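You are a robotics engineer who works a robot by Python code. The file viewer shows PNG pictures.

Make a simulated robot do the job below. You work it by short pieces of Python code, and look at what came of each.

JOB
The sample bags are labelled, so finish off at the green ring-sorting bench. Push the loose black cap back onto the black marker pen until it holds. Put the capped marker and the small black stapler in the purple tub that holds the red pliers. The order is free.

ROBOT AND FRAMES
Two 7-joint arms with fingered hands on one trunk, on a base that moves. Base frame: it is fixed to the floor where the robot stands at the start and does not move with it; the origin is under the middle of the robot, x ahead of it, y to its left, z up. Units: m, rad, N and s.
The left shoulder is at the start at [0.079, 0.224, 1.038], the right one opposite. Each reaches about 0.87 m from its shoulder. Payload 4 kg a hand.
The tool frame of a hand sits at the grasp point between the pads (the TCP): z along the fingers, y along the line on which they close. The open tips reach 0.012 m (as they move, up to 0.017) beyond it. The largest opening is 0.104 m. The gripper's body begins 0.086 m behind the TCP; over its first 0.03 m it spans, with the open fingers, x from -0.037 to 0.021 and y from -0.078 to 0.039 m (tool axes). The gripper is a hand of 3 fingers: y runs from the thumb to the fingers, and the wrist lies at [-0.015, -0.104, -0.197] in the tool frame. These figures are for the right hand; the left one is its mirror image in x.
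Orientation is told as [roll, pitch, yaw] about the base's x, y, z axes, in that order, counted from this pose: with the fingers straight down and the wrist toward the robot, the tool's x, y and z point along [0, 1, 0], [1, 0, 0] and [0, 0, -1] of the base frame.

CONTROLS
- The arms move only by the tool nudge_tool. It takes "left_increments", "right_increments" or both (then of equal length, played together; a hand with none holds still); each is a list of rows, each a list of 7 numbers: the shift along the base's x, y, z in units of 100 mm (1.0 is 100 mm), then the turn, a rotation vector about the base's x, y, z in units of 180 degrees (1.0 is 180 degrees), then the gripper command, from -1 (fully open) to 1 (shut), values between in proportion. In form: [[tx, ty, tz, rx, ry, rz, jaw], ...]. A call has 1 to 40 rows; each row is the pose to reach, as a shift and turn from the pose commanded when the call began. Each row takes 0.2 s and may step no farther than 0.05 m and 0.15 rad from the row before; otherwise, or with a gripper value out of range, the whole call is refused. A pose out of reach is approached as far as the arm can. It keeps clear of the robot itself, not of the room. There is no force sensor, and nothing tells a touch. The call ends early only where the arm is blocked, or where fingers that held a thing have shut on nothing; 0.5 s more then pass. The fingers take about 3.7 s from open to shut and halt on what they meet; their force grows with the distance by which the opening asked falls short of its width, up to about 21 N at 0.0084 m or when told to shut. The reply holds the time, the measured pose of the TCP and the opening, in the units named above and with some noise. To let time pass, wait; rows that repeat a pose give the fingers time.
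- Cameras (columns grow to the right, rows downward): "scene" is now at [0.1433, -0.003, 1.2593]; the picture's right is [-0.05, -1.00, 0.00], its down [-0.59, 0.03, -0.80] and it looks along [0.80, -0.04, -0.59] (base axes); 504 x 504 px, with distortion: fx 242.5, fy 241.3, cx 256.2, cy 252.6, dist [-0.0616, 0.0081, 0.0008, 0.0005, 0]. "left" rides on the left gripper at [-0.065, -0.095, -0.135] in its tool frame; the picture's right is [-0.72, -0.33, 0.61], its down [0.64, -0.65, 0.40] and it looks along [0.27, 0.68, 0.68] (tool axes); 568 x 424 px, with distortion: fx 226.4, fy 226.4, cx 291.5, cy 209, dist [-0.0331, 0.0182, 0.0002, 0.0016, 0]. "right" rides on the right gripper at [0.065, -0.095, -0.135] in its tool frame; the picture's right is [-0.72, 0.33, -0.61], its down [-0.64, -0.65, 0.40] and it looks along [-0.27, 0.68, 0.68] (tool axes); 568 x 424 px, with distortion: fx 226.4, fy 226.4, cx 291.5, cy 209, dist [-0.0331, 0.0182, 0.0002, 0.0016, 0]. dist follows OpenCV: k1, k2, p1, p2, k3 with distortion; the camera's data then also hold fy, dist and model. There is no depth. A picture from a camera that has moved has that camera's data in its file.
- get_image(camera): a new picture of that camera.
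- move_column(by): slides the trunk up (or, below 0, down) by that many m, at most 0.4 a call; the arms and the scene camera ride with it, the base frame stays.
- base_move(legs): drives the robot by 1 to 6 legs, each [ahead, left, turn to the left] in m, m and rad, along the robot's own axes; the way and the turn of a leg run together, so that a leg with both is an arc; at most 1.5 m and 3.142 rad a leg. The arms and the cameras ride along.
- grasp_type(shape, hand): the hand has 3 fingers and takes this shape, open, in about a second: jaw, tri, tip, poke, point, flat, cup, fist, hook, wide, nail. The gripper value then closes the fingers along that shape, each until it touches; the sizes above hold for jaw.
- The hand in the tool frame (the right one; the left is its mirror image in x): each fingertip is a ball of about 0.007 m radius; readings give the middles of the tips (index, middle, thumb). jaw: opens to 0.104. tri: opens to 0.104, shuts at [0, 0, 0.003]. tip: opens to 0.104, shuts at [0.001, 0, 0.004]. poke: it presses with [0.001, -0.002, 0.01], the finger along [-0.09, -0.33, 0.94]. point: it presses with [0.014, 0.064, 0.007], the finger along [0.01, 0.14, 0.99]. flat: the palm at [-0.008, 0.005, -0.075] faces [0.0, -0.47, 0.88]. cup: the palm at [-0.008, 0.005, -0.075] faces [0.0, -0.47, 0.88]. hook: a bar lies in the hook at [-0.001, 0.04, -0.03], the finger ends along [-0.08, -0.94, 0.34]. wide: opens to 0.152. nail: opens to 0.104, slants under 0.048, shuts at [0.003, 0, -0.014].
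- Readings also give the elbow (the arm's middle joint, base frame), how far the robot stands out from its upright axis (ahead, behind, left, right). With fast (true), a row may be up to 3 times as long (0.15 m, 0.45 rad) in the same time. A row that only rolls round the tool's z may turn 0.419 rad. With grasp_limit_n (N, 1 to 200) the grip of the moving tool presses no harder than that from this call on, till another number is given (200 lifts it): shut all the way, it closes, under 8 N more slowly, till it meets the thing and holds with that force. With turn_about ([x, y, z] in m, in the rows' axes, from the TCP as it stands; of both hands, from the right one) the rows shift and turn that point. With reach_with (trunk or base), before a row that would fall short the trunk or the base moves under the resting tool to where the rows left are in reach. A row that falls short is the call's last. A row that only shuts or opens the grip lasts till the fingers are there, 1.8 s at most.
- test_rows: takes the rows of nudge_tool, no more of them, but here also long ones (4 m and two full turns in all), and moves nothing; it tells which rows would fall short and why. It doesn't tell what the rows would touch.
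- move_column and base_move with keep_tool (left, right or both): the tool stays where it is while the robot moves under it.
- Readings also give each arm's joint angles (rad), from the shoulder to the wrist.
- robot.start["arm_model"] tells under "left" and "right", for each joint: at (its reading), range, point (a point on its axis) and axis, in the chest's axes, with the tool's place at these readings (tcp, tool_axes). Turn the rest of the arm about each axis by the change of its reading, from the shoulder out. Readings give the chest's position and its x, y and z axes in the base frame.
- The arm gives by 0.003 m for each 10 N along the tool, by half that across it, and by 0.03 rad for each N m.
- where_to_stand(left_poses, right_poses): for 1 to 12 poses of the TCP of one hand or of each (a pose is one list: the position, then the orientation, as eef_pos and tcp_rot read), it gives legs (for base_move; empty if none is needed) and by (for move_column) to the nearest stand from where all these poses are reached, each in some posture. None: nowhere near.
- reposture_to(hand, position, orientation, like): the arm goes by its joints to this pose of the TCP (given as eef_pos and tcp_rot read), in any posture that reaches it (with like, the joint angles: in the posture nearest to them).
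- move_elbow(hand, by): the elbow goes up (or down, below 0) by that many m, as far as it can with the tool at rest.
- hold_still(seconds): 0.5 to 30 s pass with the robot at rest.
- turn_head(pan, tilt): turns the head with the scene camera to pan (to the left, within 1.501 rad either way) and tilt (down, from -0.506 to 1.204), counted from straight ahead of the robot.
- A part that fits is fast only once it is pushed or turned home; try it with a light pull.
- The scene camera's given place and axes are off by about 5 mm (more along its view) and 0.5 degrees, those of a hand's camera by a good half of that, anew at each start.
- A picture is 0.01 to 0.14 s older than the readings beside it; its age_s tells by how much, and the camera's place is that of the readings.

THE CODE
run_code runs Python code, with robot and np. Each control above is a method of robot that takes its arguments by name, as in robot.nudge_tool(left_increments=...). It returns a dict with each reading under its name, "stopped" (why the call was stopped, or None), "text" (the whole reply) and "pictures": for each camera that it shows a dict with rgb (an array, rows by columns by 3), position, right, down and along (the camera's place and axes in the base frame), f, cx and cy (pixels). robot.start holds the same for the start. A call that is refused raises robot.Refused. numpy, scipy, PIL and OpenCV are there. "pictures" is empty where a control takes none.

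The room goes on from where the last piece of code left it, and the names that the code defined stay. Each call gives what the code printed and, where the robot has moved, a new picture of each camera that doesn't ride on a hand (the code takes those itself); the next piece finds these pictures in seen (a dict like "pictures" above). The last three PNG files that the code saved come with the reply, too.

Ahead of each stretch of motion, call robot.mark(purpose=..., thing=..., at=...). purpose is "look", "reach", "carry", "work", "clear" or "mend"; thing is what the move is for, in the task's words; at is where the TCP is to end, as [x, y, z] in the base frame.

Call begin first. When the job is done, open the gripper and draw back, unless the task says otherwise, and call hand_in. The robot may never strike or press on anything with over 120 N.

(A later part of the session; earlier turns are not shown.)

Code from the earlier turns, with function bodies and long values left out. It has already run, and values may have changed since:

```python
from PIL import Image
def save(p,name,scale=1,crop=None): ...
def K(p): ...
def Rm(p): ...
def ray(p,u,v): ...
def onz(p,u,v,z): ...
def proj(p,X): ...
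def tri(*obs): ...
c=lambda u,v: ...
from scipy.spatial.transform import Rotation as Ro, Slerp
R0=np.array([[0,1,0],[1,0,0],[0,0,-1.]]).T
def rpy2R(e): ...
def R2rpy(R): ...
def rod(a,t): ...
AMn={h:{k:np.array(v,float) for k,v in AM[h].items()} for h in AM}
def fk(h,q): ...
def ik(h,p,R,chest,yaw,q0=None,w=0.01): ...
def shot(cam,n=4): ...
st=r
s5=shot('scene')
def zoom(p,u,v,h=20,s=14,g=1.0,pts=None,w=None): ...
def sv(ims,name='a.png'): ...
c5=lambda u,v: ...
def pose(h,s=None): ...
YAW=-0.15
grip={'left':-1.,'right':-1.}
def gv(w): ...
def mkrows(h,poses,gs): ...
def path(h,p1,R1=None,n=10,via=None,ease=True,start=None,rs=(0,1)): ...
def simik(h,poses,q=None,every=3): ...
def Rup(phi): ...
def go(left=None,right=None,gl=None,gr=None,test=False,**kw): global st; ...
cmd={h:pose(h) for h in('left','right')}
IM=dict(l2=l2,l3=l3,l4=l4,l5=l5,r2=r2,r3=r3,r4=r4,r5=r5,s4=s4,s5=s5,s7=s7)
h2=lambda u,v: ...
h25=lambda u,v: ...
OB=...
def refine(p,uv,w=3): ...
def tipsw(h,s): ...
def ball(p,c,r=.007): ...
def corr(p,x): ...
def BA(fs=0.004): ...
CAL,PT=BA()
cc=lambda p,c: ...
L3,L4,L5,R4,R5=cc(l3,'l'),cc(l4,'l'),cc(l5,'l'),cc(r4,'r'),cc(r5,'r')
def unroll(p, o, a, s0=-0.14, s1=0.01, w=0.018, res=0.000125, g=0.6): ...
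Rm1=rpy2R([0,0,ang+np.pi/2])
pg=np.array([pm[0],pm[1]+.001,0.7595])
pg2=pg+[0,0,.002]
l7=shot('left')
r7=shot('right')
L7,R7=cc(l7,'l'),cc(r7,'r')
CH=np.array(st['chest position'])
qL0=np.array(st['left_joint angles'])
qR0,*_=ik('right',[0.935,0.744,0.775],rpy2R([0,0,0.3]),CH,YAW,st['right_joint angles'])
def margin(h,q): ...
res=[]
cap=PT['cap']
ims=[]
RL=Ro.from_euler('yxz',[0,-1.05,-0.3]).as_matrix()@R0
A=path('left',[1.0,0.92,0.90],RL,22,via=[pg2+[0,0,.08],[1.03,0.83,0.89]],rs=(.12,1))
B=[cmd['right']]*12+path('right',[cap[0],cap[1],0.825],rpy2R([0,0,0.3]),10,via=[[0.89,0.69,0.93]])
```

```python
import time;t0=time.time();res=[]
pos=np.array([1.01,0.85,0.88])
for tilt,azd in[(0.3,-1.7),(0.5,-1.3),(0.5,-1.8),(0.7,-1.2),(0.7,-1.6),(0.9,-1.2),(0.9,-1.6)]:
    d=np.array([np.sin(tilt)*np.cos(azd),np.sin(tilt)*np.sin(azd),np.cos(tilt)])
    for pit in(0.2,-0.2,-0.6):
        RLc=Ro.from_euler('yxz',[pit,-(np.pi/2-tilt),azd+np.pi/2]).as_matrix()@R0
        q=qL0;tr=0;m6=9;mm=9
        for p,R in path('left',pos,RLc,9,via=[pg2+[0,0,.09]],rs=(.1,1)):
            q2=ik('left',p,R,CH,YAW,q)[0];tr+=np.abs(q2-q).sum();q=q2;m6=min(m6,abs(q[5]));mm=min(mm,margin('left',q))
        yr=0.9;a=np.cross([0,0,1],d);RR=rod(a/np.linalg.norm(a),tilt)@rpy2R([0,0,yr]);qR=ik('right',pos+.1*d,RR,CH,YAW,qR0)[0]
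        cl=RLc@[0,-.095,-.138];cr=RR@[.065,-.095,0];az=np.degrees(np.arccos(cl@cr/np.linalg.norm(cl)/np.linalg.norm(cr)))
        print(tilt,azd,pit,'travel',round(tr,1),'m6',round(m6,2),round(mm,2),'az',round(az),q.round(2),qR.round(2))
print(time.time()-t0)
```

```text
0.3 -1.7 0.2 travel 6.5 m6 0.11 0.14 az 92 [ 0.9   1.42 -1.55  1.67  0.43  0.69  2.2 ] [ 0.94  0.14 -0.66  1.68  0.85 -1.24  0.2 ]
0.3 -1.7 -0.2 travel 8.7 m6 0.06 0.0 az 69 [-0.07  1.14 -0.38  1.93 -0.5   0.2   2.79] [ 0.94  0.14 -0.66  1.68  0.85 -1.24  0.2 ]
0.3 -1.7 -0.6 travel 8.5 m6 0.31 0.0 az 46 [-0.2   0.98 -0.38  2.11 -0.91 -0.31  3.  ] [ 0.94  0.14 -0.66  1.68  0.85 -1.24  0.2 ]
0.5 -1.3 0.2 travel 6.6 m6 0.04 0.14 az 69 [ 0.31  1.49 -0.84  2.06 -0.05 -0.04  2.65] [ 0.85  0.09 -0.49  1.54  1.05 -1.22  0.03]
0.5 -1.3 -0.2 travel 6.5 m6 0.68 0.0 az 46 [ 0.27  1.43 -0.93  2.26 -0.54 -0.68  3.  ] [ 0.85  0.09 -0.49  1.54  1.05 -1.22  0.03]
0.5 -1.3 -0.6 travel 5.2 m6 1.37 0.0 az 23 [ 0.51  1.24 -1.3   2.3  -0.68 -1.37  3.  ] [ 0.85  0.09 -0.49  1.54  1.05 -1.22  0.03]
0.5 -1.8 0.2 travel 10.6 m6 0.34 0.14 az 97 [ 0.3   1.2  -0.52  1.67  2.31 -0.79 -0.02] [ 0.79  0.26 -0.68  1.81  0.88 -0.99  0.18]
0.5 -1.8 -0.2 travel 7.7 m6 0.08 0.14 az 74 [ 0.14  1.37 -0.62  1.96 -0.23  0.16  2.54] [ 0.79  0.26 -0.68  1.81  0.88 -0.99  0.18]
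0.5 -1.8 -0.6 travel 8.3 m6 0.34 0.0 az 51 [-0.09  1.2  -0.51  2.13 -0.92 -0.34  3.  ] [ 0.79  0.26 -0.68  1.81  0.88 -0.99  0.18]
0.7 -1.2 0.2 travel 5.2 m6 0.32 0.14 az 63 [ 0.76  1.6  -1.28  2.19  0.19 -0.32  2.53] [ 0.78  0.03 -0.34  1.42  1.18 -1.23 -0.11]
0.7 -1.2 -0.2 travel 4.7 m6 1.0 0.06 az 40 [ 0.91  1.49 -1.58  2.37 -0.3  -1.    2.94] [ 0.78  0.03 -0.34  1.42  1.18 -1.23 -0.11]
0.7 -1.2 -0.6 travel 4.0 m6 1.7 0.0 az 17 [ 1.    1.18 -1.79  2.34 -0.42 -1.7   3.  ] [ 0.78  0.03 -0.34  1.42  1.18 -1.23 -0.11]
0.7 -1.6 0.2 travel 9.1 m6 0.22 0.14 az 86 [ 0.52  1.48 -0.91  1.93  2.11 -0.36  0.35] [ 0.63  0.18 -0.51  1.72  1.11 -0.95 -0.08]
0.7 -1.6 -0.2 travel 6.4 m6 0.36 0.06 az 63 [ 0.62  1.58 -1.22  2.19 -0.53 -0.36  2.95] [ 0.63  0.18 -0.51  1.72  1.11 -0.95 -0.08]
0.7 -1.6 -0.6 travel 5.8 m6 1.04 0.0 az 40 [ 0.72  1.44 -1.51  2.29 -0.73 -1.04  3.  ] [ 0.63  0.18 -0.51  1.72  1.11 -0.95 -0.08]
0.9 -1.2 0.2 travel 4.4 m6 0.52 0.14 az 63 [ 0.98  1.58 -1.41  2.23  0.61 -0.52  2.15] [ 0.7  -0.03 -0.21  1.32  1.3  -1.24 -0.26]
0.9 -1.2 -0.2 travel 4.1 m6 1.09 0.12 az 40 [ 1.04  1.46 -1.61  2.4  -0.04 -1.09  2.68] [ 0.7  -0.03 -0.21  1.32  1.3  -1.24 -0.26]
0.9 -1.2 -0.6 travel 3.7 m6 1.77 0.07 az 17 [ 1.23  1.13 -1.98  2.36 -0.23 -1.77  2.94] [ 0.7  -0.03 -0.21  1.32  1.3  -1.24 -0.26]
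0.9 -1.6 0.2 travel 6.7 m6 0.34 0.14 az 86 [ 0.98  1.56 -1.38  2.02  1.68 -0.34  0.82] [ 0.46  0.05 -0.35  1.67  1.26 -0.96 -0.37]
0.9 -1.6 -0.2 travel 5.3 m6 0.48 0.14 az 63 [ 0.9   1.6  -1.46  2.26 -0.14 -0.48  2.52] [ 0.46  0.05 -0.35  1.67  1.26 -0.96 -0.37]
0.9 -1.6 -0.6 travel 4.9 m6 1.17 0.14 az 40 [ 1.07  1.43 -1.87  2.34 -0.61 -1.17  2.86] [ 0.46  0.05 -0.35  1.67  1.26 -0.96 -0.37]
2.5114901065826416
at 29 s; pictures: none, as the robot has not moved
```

```python
tilt,azd,pit=0.8,-1.3,0.0
RL=Ro.from_euler('yxz',[pit,-(np.pi/2-tilt),azd+np.pi/2]).as_matrix()@R0;PL=np.array([1.015,0.875,0.885])
A=path('left',PL,RL,18,via=[pg2+[0,0,.07],[1.03,0.82,0.88]],rs=(.12,1))
RRc=rpy2R([0,0,0.3]);pc=np.array([cap[0],cap[1],0.815])-RRc@[-0.002,0,0]
B=[cmd['right']]*8+path('right',pc,RRc,10,via=[[0.90,0.70,0.92]])
t=robot.test_rows(left_increments=mkrows('left',A,[1]*18),right_increments=mkrows('right',B,[0]*18))['text'];print(t)
if t.startswith('every row'):
    robot.mark(purpose='reach',thing='loose black cap (the left hand raises the marker for it)',at=[float(pc[0]),float(pc[1]),0.772])
    go(left=A,right=B,gr=gv(0.036))
    s8=shot('scene');l8=shot('left');r8=shot('right');L8,R8=cc(l8,'l'),cc(r8,'r');st8=st
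    save(l8,'a.png',2);save(r8,'b.png',2)
```

```text
every row is in reach
left fingertips at the last pose, as now bent (base frame): [[1.03, 0.872, 0.887], [1.028, 0.884, 0.875], [1.009, 0.871, 0.884]]
right fingertips at the last pose, as now bent (base frame): [[0.959, 0.759, 0.812], [0.965, 0.743, 0.811], [0.904, 0.736, 0.813]]
left pos [1.0361 0.7935 0.8004] err mm [ 21.1 -81.5 -84.6] rot err [0.496 0.557 0.997] w 0.0002 
  tips [[-0.0058, 0.005, 0.0041], [0.0114, 0.0048, 0.0035], [0.0002, -0.005, 0.0036]] 
  q [1.189, 0.726, -1.407, 1.682, 1.016, -1.857, 2.698] elb [0.8901, 1.0007, 1.0867]
right pos [0.8653 0.5618 0.9595] err mm [ -69.4 -183.7  144.5] rot err [-0.001  0.006 -0.152] w 0.0368 
  tips [[0.0067, 0.0256, 0.004], [-0.0107, 0.0255, 0.0046], [-0.0002, -0.0262, 0.0029]] 
  q [0.607, 0.553, -0.483, 2.513, 0.614, -2.016, 0.836] elb [0.6973, 0.3081, 0.9371]
stopped stopped in row 5 (left hand): the held thing left the tool; the commanded pose is now the measured one chest [0.4716, 0.7053, 1.145]
["left joints allow a turn about the tool's z of: [6.283, -0.524]", "right joints allow a turn about the tool's z of: [1.571, -4.363]", 'stopped in row 5 (left hand): the held thing left the tool; the commanded pose is now the measured one']
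at 30 s; pictures: scene, a.png, b.png
```

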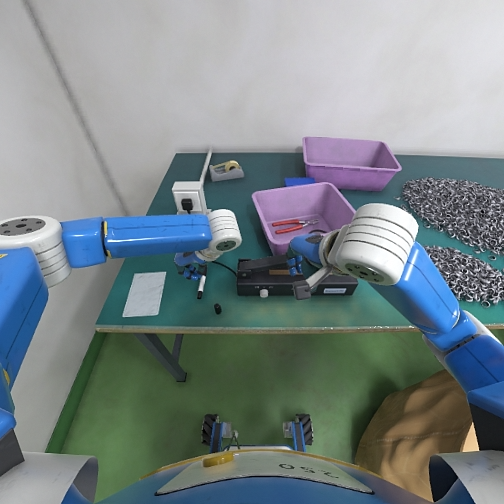

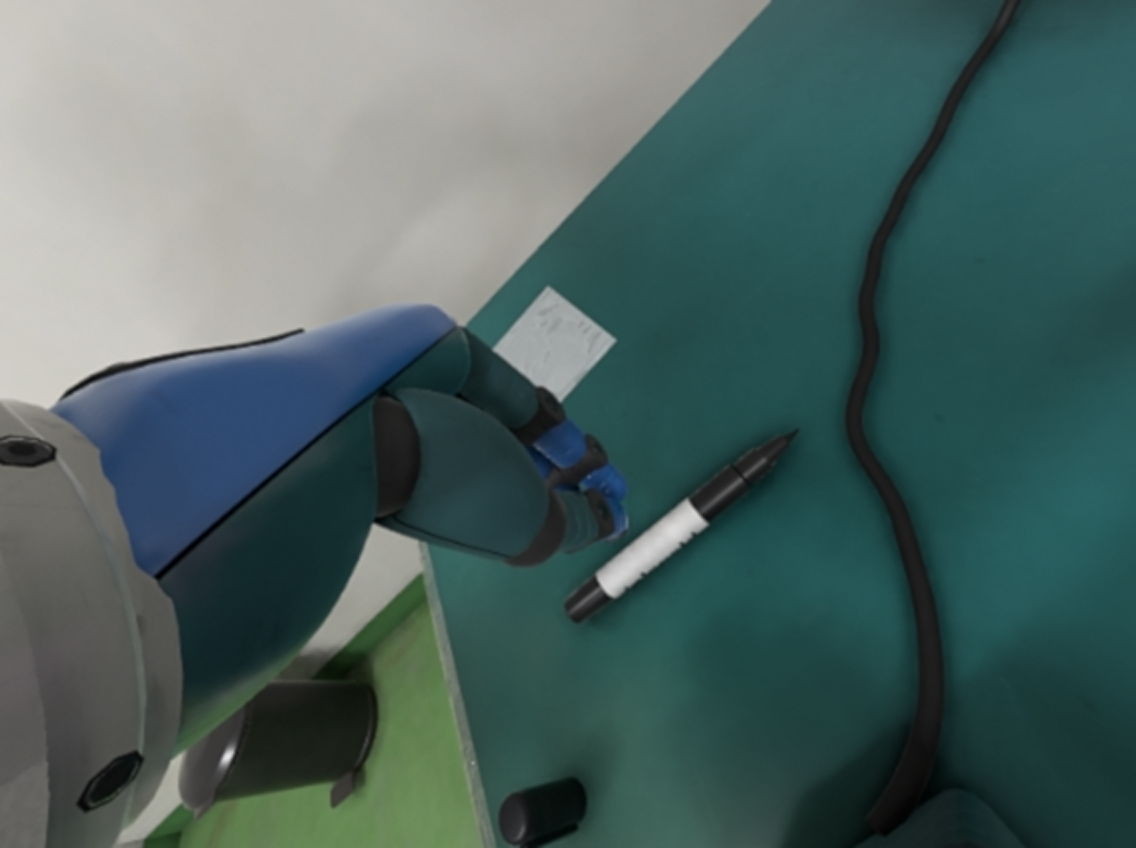

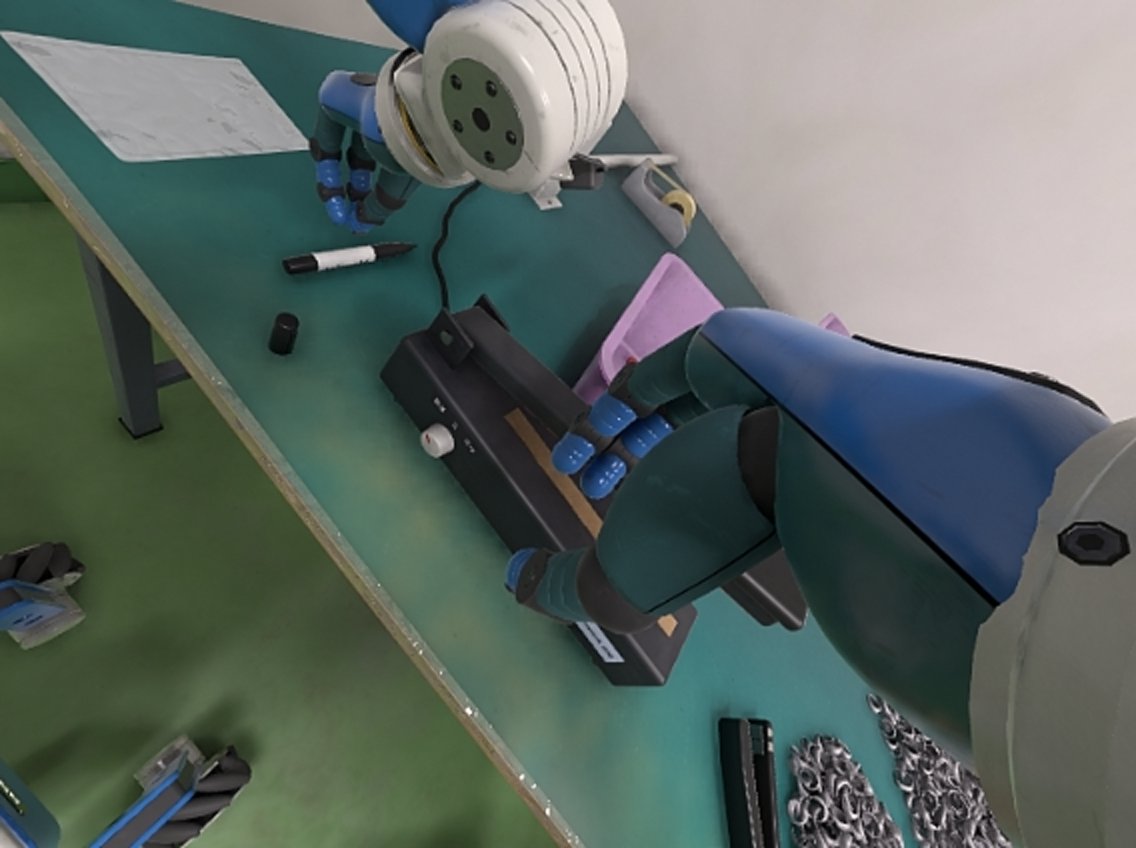

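```python
cmd={h:pose(h) for h in('left','right')}
ZA=0.7562
nib=onz(L8,*h2(798,429),ZA);end=onz(L8,*h2(570,614),ZA);print(nib,end,tri((L8,*h2(798,429)),(R8,*h2(417,246))),tri((L8,*h2(570,614)),(R8,*h2(288,267))))
ax=(nib-end)/np.linalg.norm(nib-end);ang=np.arctan2(ax[1],ax[0]);print(ang)
pm=nib-0.074*ax;Rm1=rpy2R([0,0,ang+np.pi/2])
robot.mark(purpose='mend',thing='black marker pen',at=[float(pm[0]),float(pm[1]),0.752])
st=robot.grasp_type(shape='nail',hand='left');print(st['left_fingertips'],st['left_gripper_width'],st['left_eef_pos']);grip['left']=-1
ph=np.array([pm[0],pm[1],0.778])-Rm1@[-.003,0,0]
go(left=path('left',ph,Rm1,12),gl=gv(0.025))
l9=shot('left');r9=shot('right');L9,R9=cc(l9,'l'),cc(r9,'r');print(tipsw('left',st))
sv([zoom(L9,320,245,70,5,.7,np.vstack([ball(L9,c) for c in tipsw('left',st)])),zoom(R9,180,110,44,8,.7,np.vstack([ball(R9,c) for c in tipsw('left',st)]))])
```

```text
[1.1077 0.7723 0.7562] [0.9803 0.7954 0.7562] (array([1.1074, 0.7713, 0.7573]), [0.0004, 0.0004]) (array([0.9819, 0.7932, 0.7593]), [0.0004, 0.0004])
-0.17970717909289105
[[-0.0012, 0.0556, 0.0033], [0.009, -0.0053, -0.0448], [-0.0004, -0.054, 0.003]] 0.0921 [1.0363, 0.793, 0.8001]
left pos [1.0309 0.7853 0.7789] err mm [-1.  -0.7  0.9] rot err [-0.001 -0.005 -0.003] w 0.0253 
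  tips [[-0.0016, 0.02, -0.0139], [0.009, -0.003, -0.0477], [-0.0018, -0.0206, -0.0149]] 
  q [1.173, 0.639, -1.417, 1.56, 1.037, -1.89, 2.707] elb [0.8917, 0.9775, 1.0694]
stopped None chest [0.4724, 0.7047, 1.146]
["left joints allow a turn about the tool's z of: [6.283, -0.349]"]
[[1.036  0.8047 0.7928]
 [1.0213 0.784  0.8266]
 [1.0289 0.7647 0.7938]]
at 34 s; pictures: scene, a.png
```

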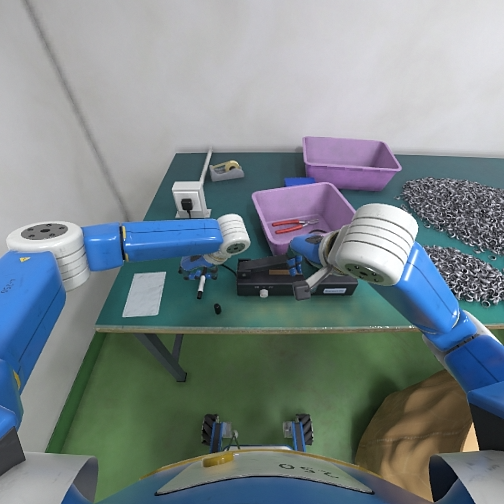

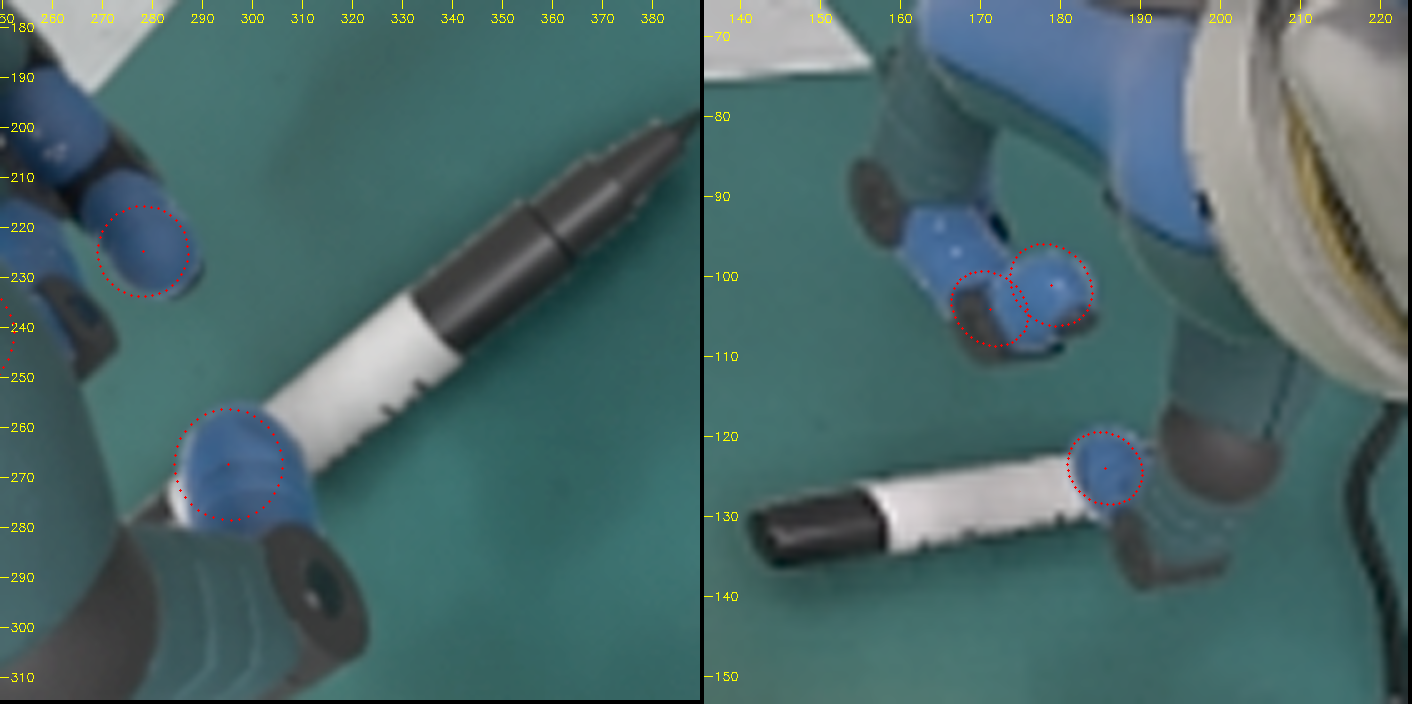

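```python
nib,e=tri((L8,*h2(798,429)),(R8,*h2(417,246)));nib[2]=ZA
Image.fromarray(np.vstack([unroll(p,nib,ax)[0] for p in(L8,L9,R9)])).save('b.png')
pm=nib-0.074*ax
pg=np.array([pm[0],pm[1]+.0008,0.7425])-Rm1@[-.002,0,0]
go(left=path('left',pg,Rm1,5))
l10=shot('left');r10=shot('right');L10,R10=cc(l10,'l'),cc(r10,'r');print(tipsw('left',st))
sv([zoom(L10,320,235,70,5,.7),zoom(R10,205,135,70,5,.7)])
```

```text
left pos [1.0313 0.7834 0.7434] err mm [-1.3 -2.3  0.9] rot err [-0.001 -0.005 -0.003] w 0.0254 
  tips [[-0.0016, 0.02, -0.0139], [0.009, -0.003, -0.0477], [-0.0018, -0.0206, -0.0149]] 
  q [1.127, 0.593, -1.443, 1.484, 0.988, -1.836, 2.698] elb [0.886, 0.9652, 1.0504]
stopped None chest [0.4724, 0.7047, 1.146]
["left joints allow a turn about the tool's z of: [6.283, -0.524]"]
[[1.0364 0.8028 0.7573]
 [1.0217 0.7821 0.7911]
 [1.0293 0.7628 0.7583]]
at 35 s; pictures: scene, b.png, a.png
```

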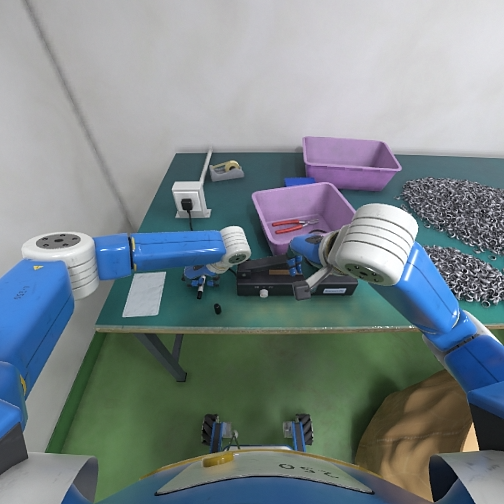

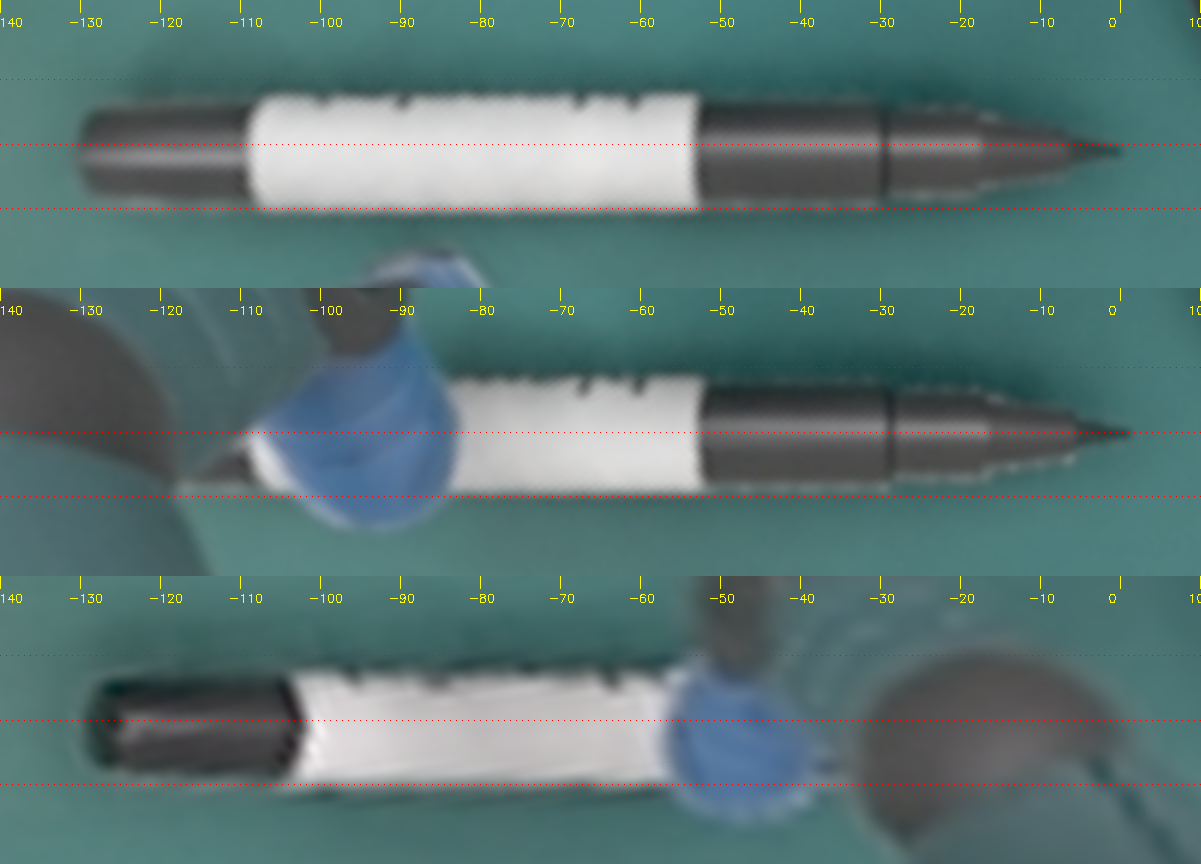

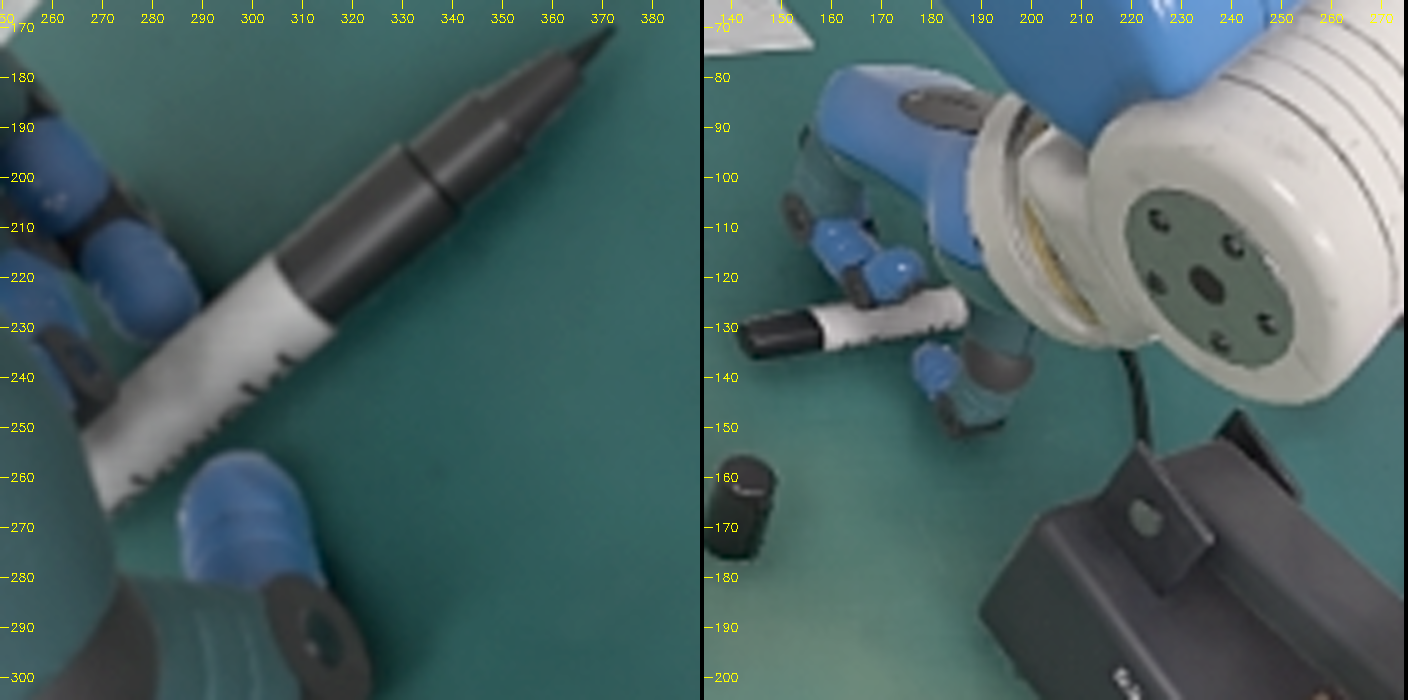

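```python
print('nib',tri((L10,372.6,170.3),(L8,*h2(798,429)),(R8,*h2(417,246))))
pg=pg+[0,0.001,-.004]
go(left=path('left',pg,Rm1,2))
l11=shot('left');r11=shot('right');L11,R11=cc(l11,'l'),cc(r11,'r');print(tipsw('left',st))
sv([zoom(L11,320,235,70,5,.7),zoom(R11,205,135,70,5,.7)])
```

```text
nib (array([1.1078, 0.7714, 0.7564]), [0.0006, 0.0007, 0.0003])
left pos [1.0312 0.7835 0.743 ] err mm [-1.4 -3.2  4.5] rot err [ 0.002 -0.003 -0.003] w 0.0255 
  tips [[-0.0014, 0.0202, -0.0137], [0.009, -0.003, -0.0477], [-0.0016, -0.0214, -0.0148]] 
  q [1.126, 0.592, -1.442, 1.478, 0.988, -1.834, 2.691] elb [0.886, 0.9652, 1.0504]
stopped None chest [0.4708, 0.7042, 1.1458]
["left joints allow a turn about the tool's z of: [6.283, -0.524]"]
[[1.0362 0.8031 0.7568]
 [1.0216 0.7821 0.7907]
 [1.0288 0.7621 0.7577]]
at 36 s; pictures: scene, a.png
```

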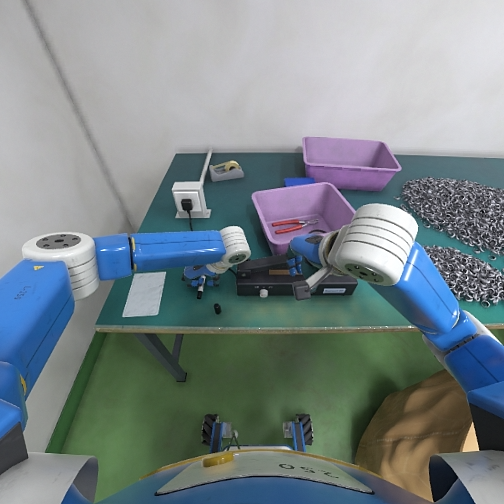

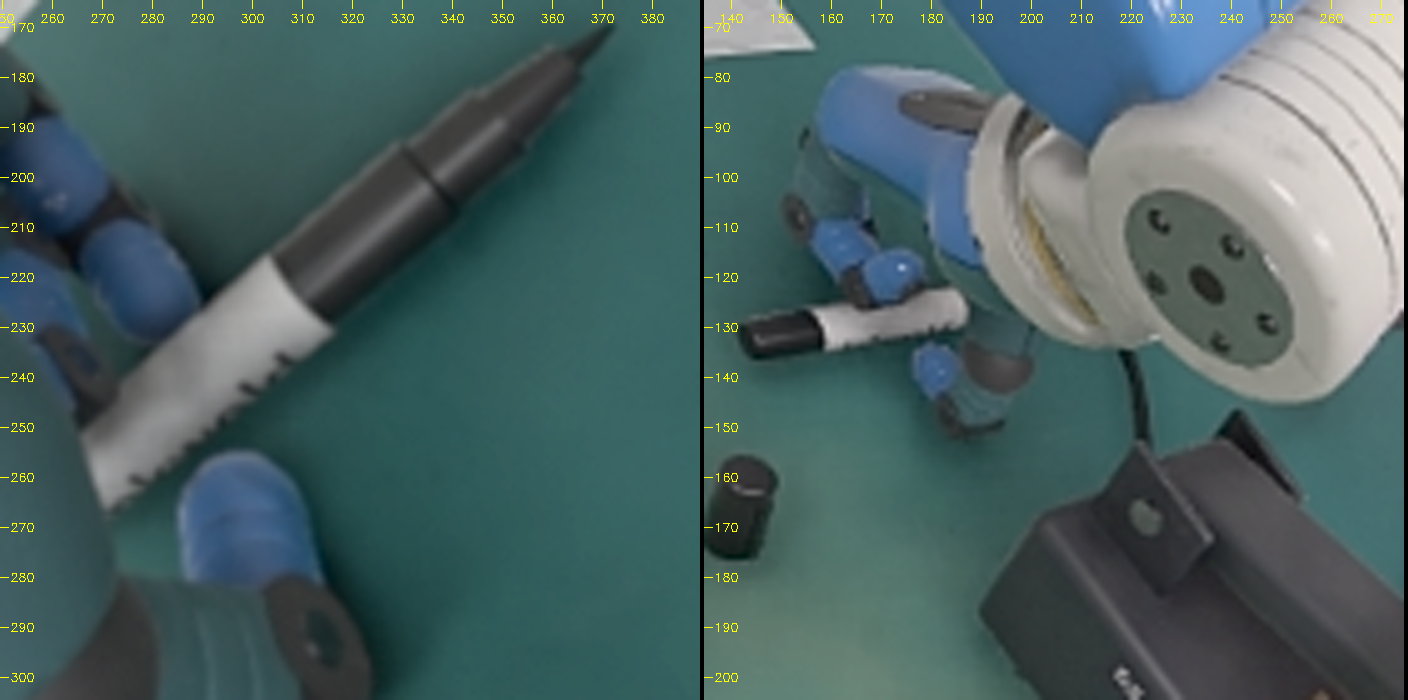

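```python
go(left=[(pg,Rm1)]*2,gl=1,grasp_limit_n=5)
l12=shot('left');r12=shot('right');L12,R12=cc(l12,'l'),cc(r12,'r');print(tipsw('left',st))
sv([zoom(L12,320,235,70,5,.7),zoom(R12,180,130,44,8,.7)])
```

```text
left pos [1.0337 0.786  0.7429] err mm [ 1.1 -0.7  4.4] rot err [ 0.005 -0.002 -0.003] w 0.0119 
  tips [[-0.0029, 0.0114, -0.0152], [0.0082, -0.0031, -0.0539], [-0.0026, -0.0122, -0.0158]] 
  q [1.126, 0.592, -1.443, 1.475, 0.986, -1.836, 2.691] elb [0.8875, 0.9674, 1.049]
stopped None chest [0.4706, 0.705, 1.1469]
["left joints allow a turn about the tool's z of: [6.283, -0.524]"]
[[1.0386 0.7966 0.7582]
 [1.025  0.7842 0.7968]
 [1.034  0.7735 0.7586]]
at 38 s; pictures: scene, a.png
```

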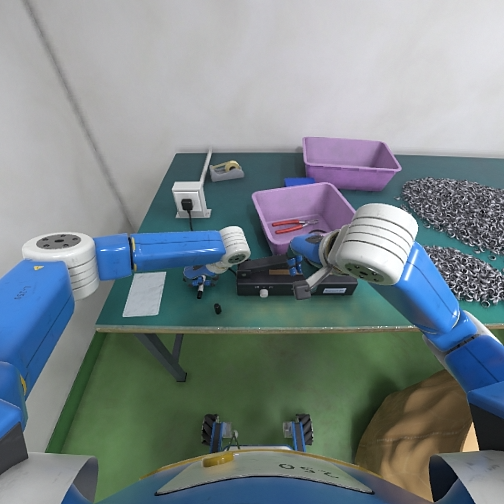

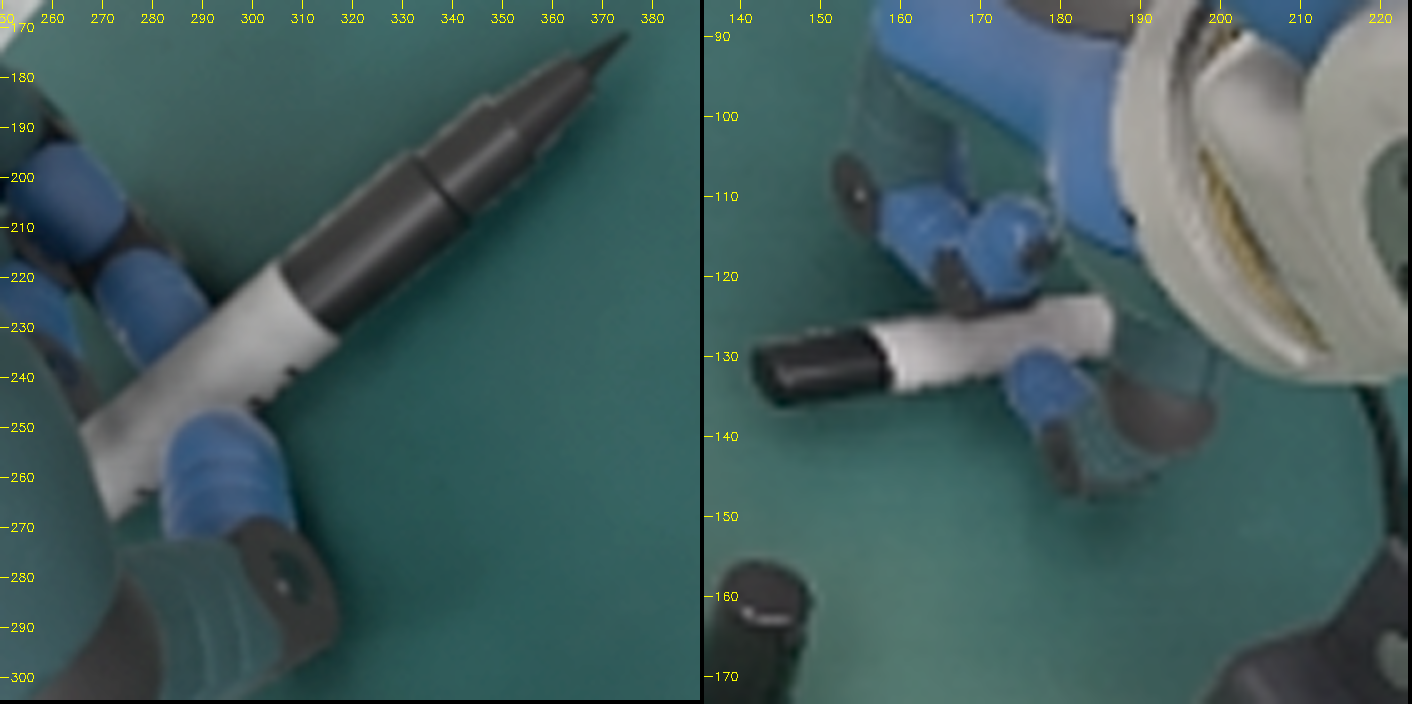

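```python
robot.mark(purpose='carry',thing='black marker pen',at=list(map(float,PL)))
go(left=[(pg+[0,0,.007],Rm1),(pg+[0,0,.013],Rm1)])
l13=shot('left');r13=shot('right');L13,R13=cc(l13,'l'),cc(r13,'r');print(tipsw('left',st))
sv([zoom(L13,320,235,70,5,.7),zoom(R13,180,130,44,8,.7)])
```

```text
left pos [1.0315 0.7861 0.7516] err mm [-1.1 -0.6  0.1] rot err [ 0.003  0.001 -0.004] w 0.0104 
  tips [[-0.0029, 0.0111, -0.0142], [0.0087, -0.0025, -0.0562], [-0.0029, -0.0132, -0.0147]] 
  q [1.133, 0.606, -1.429, 1.503, 0.998, -1.855, 2.691] elb [0.8861, 0.9685, 1.0544]
stopped None chest [0.4712, 0.7034, 1.146]
["left joints allow a turn about the tool's z of: [6.283, -0.524]"]
[[1.0364 0.7964 0.7658]
 [1.0226 0.785  0.8078]
 [1.032  0.7725 0.7663]]
at 39 s; pictures: scene, a.png
```

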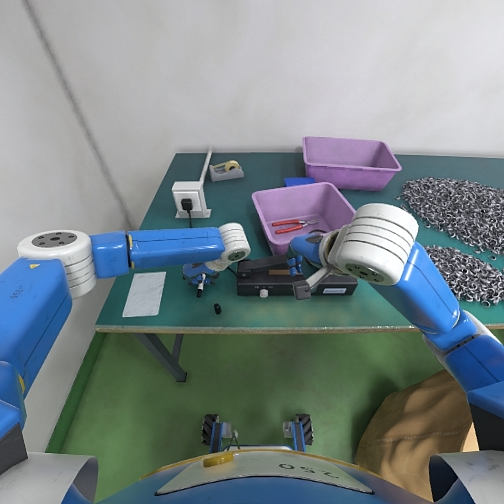

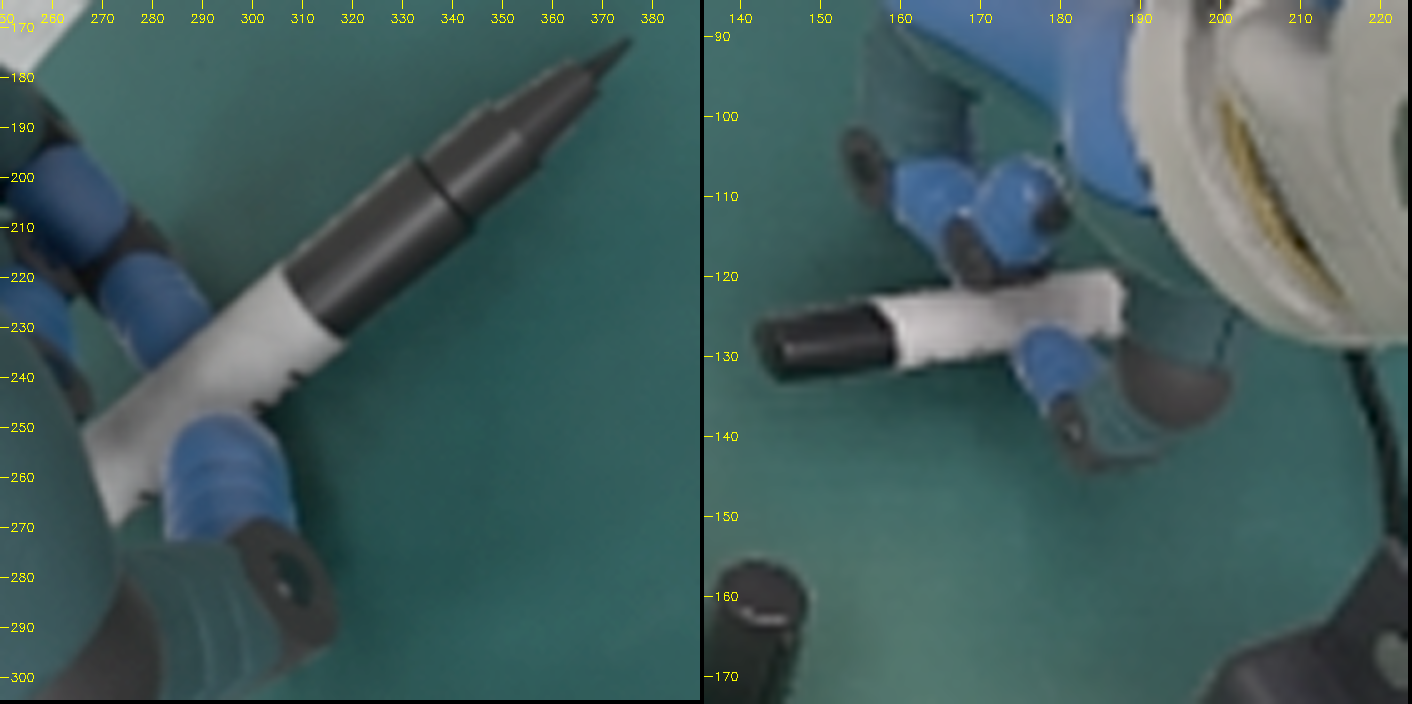

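```python
go(left=path('left',pg+[0,0,.019],Rm1,4,ease=False),grasp_limit_n=12)
l14=shot('left');r14=shot('right');L14,R14=cc(l14,'l'),cc(r14,'r');print(tipsw('left',st))
sv([zoom(L14,320,235,70,5,.7),zoom(R14,180,130,44,8,.7)])
```

```text
left pos [1.0321 0.7858 0.7579] err mm [-0.5 -0.9  0.4] rot err [ 0.003  0.001 -0.004] w 0.0089 
  tips [[-0.0029, 0.0111, -0.0142], [0.0091, -0.002, -0.0588], [-0.0031, -0.012, -0.016]] 
  q [1.155, 0.613, -1.443, 1.511, 1.023, -1.854, 2.7] elb [0.8895, 0.9709, 1.0594]
stopped None chest [0.4715, 0.7061, 1.1458]
["left joints allow a turn about the tool's z of: [6.283, -0.524]"]
[[1.037  0.7961 0.7721]
 [1.0229 0.7853 0.8167]
 [1.033  0.7734 0.7739]]
at 40 s; pictures: scene, a.png
```

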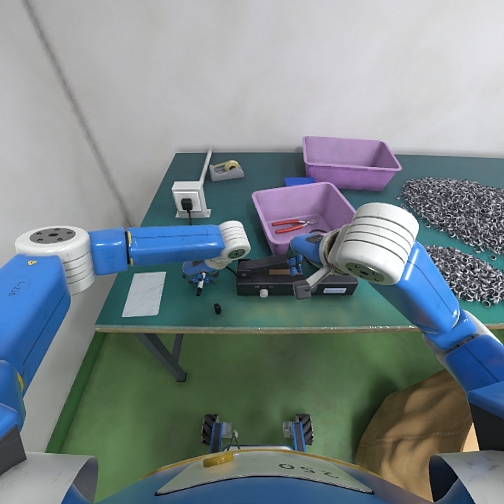

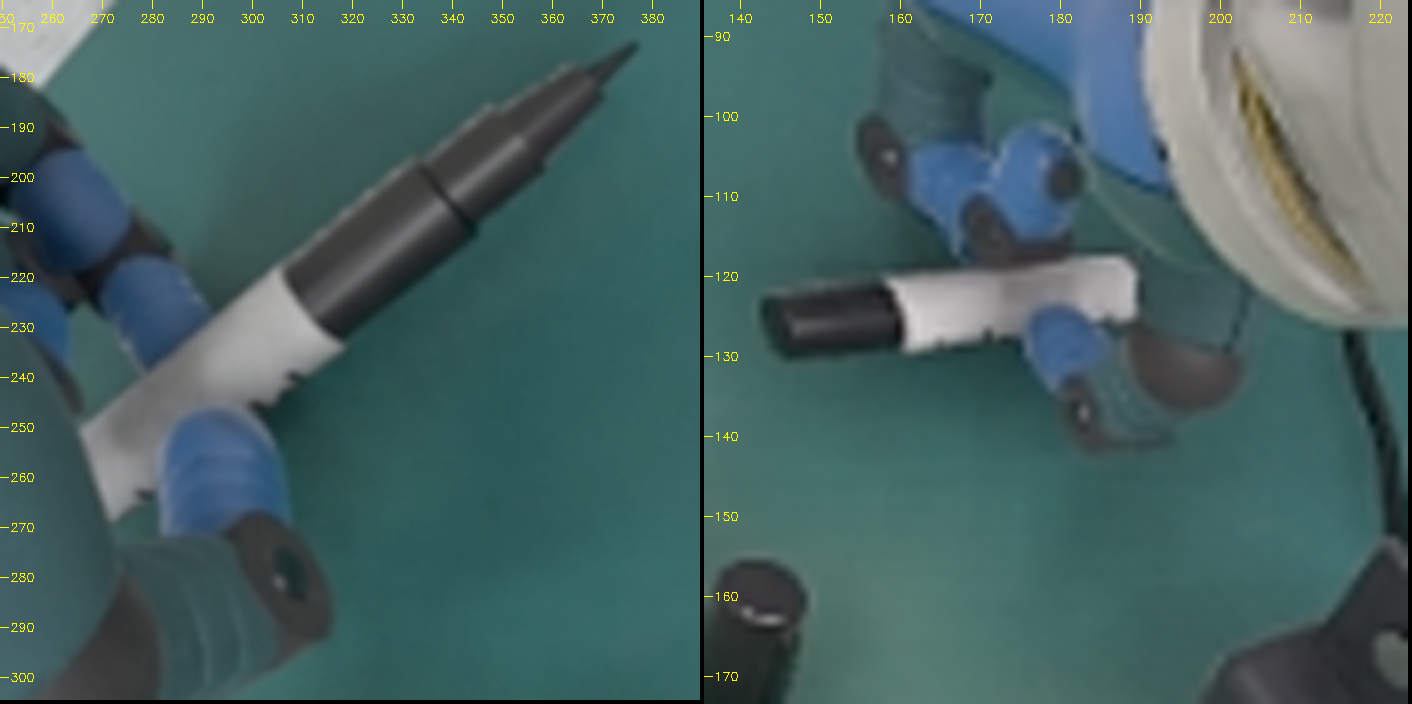

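```python
PL=np.array([1.015,0.865,0.875])
A=path('left',PL,RL,18,via=[cmd['left'][0]+[0,0,.06],[1.03,0.82,0.87]],rs=(.1,1))
B=[cmd['right']]*8+path('right',pc,RRc,10,via=[[0.90,0.70,0.92]])
def ok(left=None,right=None):
    a={h+'_increments':mkrows(h,P,[grip[h]]*len(P)) for h,P in(('left',left),('right',right)) if P is not None}
    t=robot.test_rows(**a)['text']
    if not t.startswith('every row'): print(t);return False
    return True
if ok(A,B):
    robot.mark(purpose='reach',thing='loose black cap (the left hand raises the marker for it)',at=[float(pc[0]),float(pc[1]),0.772])
    go(left=A,right=B,gr=gv(0.036))
    s15=shot('scene');l15=shot('left');r15=shot('right');L15,R15=cc(l15,'l'),cc(r15,'r');st15=st
    save(l15,'a.png',2);save(r15,'b.png',2)
```

```text
left pos [1.0124 0.8625 0.8754] err mm [-2.6 -2.5  0.4] rot err [ 0.002 -0.     0.005] w 0.0085 
  tips [[-0.0037, 0.01, -0.0145], [0.0091, -0.002, -0.0588], [-0.0031, -0.012, -0.016]] 
  q [0.827, 1.607, -1.368, 2.267, 0.04, -0.527, 2.578] elb [0.7168, 1.2076, 1.1742]
right pos [0.934  0.7455 0.8143] err mm [-0.7  0.  -0.7] rot err [-0.003  0.002 -0.003] w 0.0368 
  tips [[0.0067, 0.0256, 0.004], [-0.0107, 0.0255, 0.0046], [-0.0002, -0.0262, 0.0029]] 
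  q [0.794, 0.293, -1.082, 1.92, 0.328, -1.52, 0.99] elb [0.7493, 0.4011, 0.9359]
stopped None chest [0.4715, 0.7065, 1.145]
["left joints allow a turn about the tool's z of: [0.524, -2.793]", "right joints allow a turn about the tool's z of: [1.396, -3.84]"]
at 44 s; pictures: scene, a.png, b.png
```

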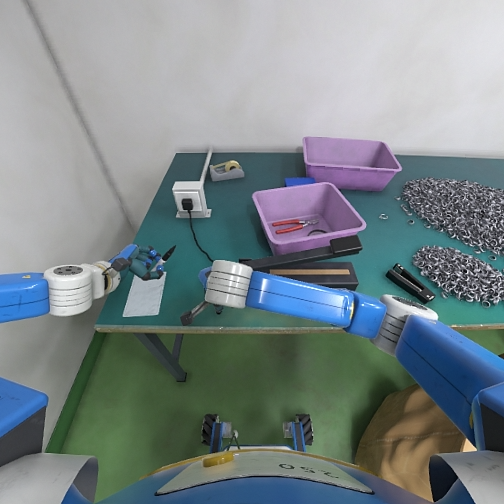

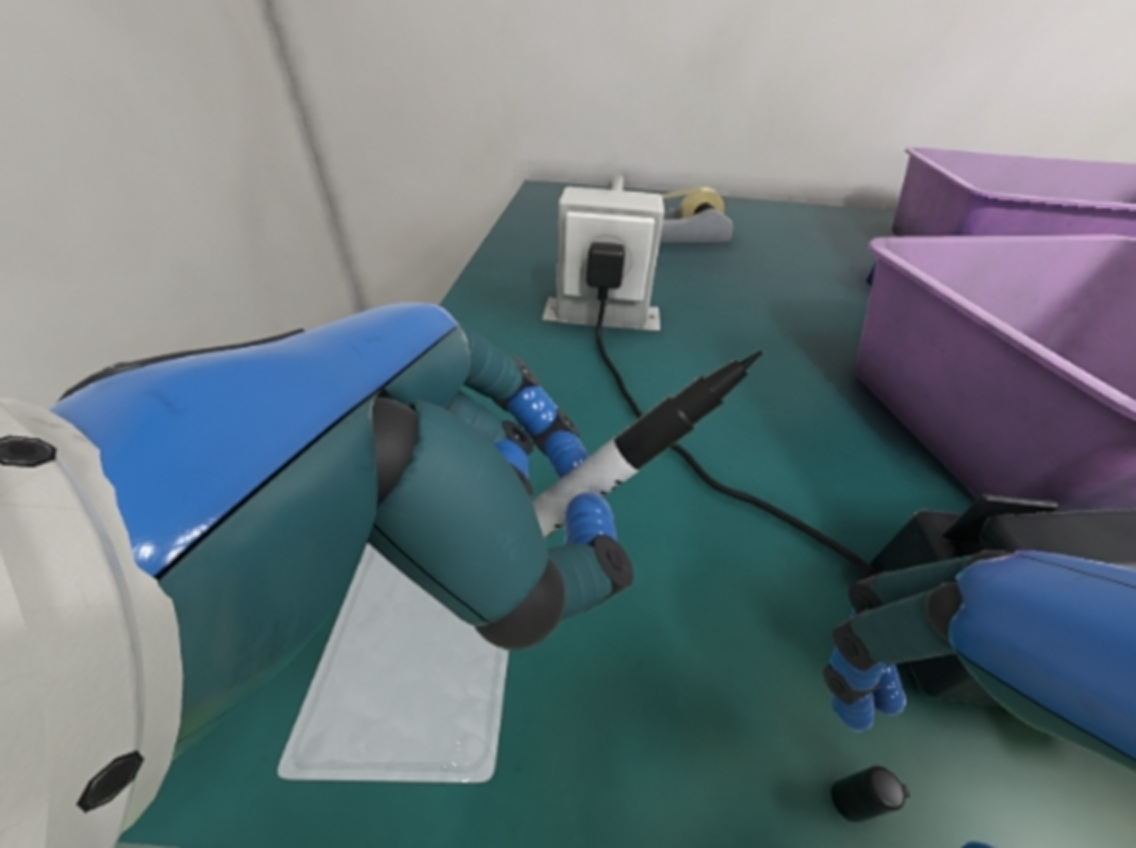

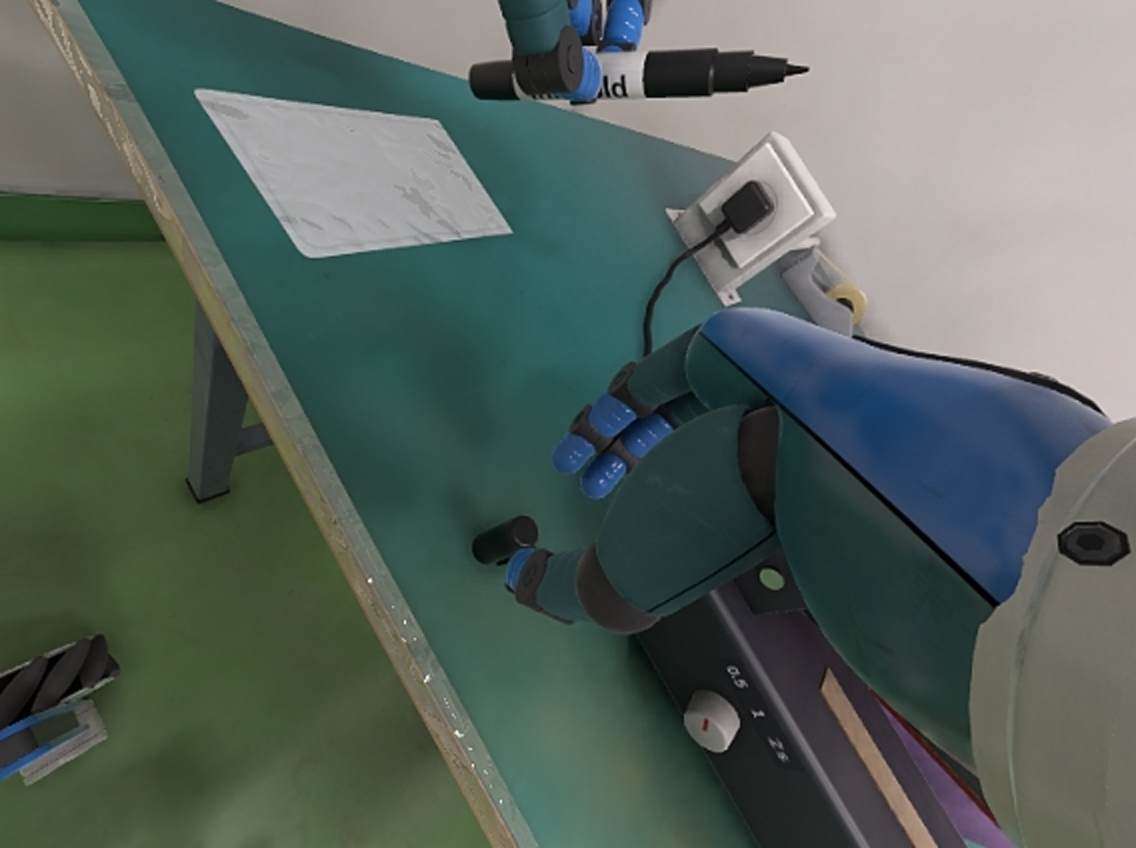

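```python
IM.update(l15=l15,r15=r15)
OB['bagFR']['r15']=h2(513,232);OB['bagFL']['r15']=h2(438,120);OB['tfar']['l15']=h2(526,180)
OB['flFL'].update(l15=h2(542,321),r15=h2(665,209));OB['flFR'].update(l15=h2(661,331),r15=h2(725,307));OB['flBR'].update(l15=h2(660,306),r15=h2(741,300))
OB['nib15']=dict(l15=h2(762,352),r15=h2(809,69))
sv([zoom(R15,254,268,24,13,.5,[proj(R15,cap)[0],proj(R15,[cap[0],cap[1],.75])[0]]),zoom(L15,436,396,24,13,.5,[proj(L15,cap)[0],proj(L15,[cap[0],cap[1],.75])[0]])])
sv([zoom(R15,280,255,50,6,.7,np.vstack([ball(R15,c) for c in tipsw('right',st)])),zoom(L15,432,350,24,12,.7,np.vstack([ball(L15,c) for c in tipsw('right',st)]))],'b.png')
```

```text
at 44 s; pictures: a.png, b.png
```

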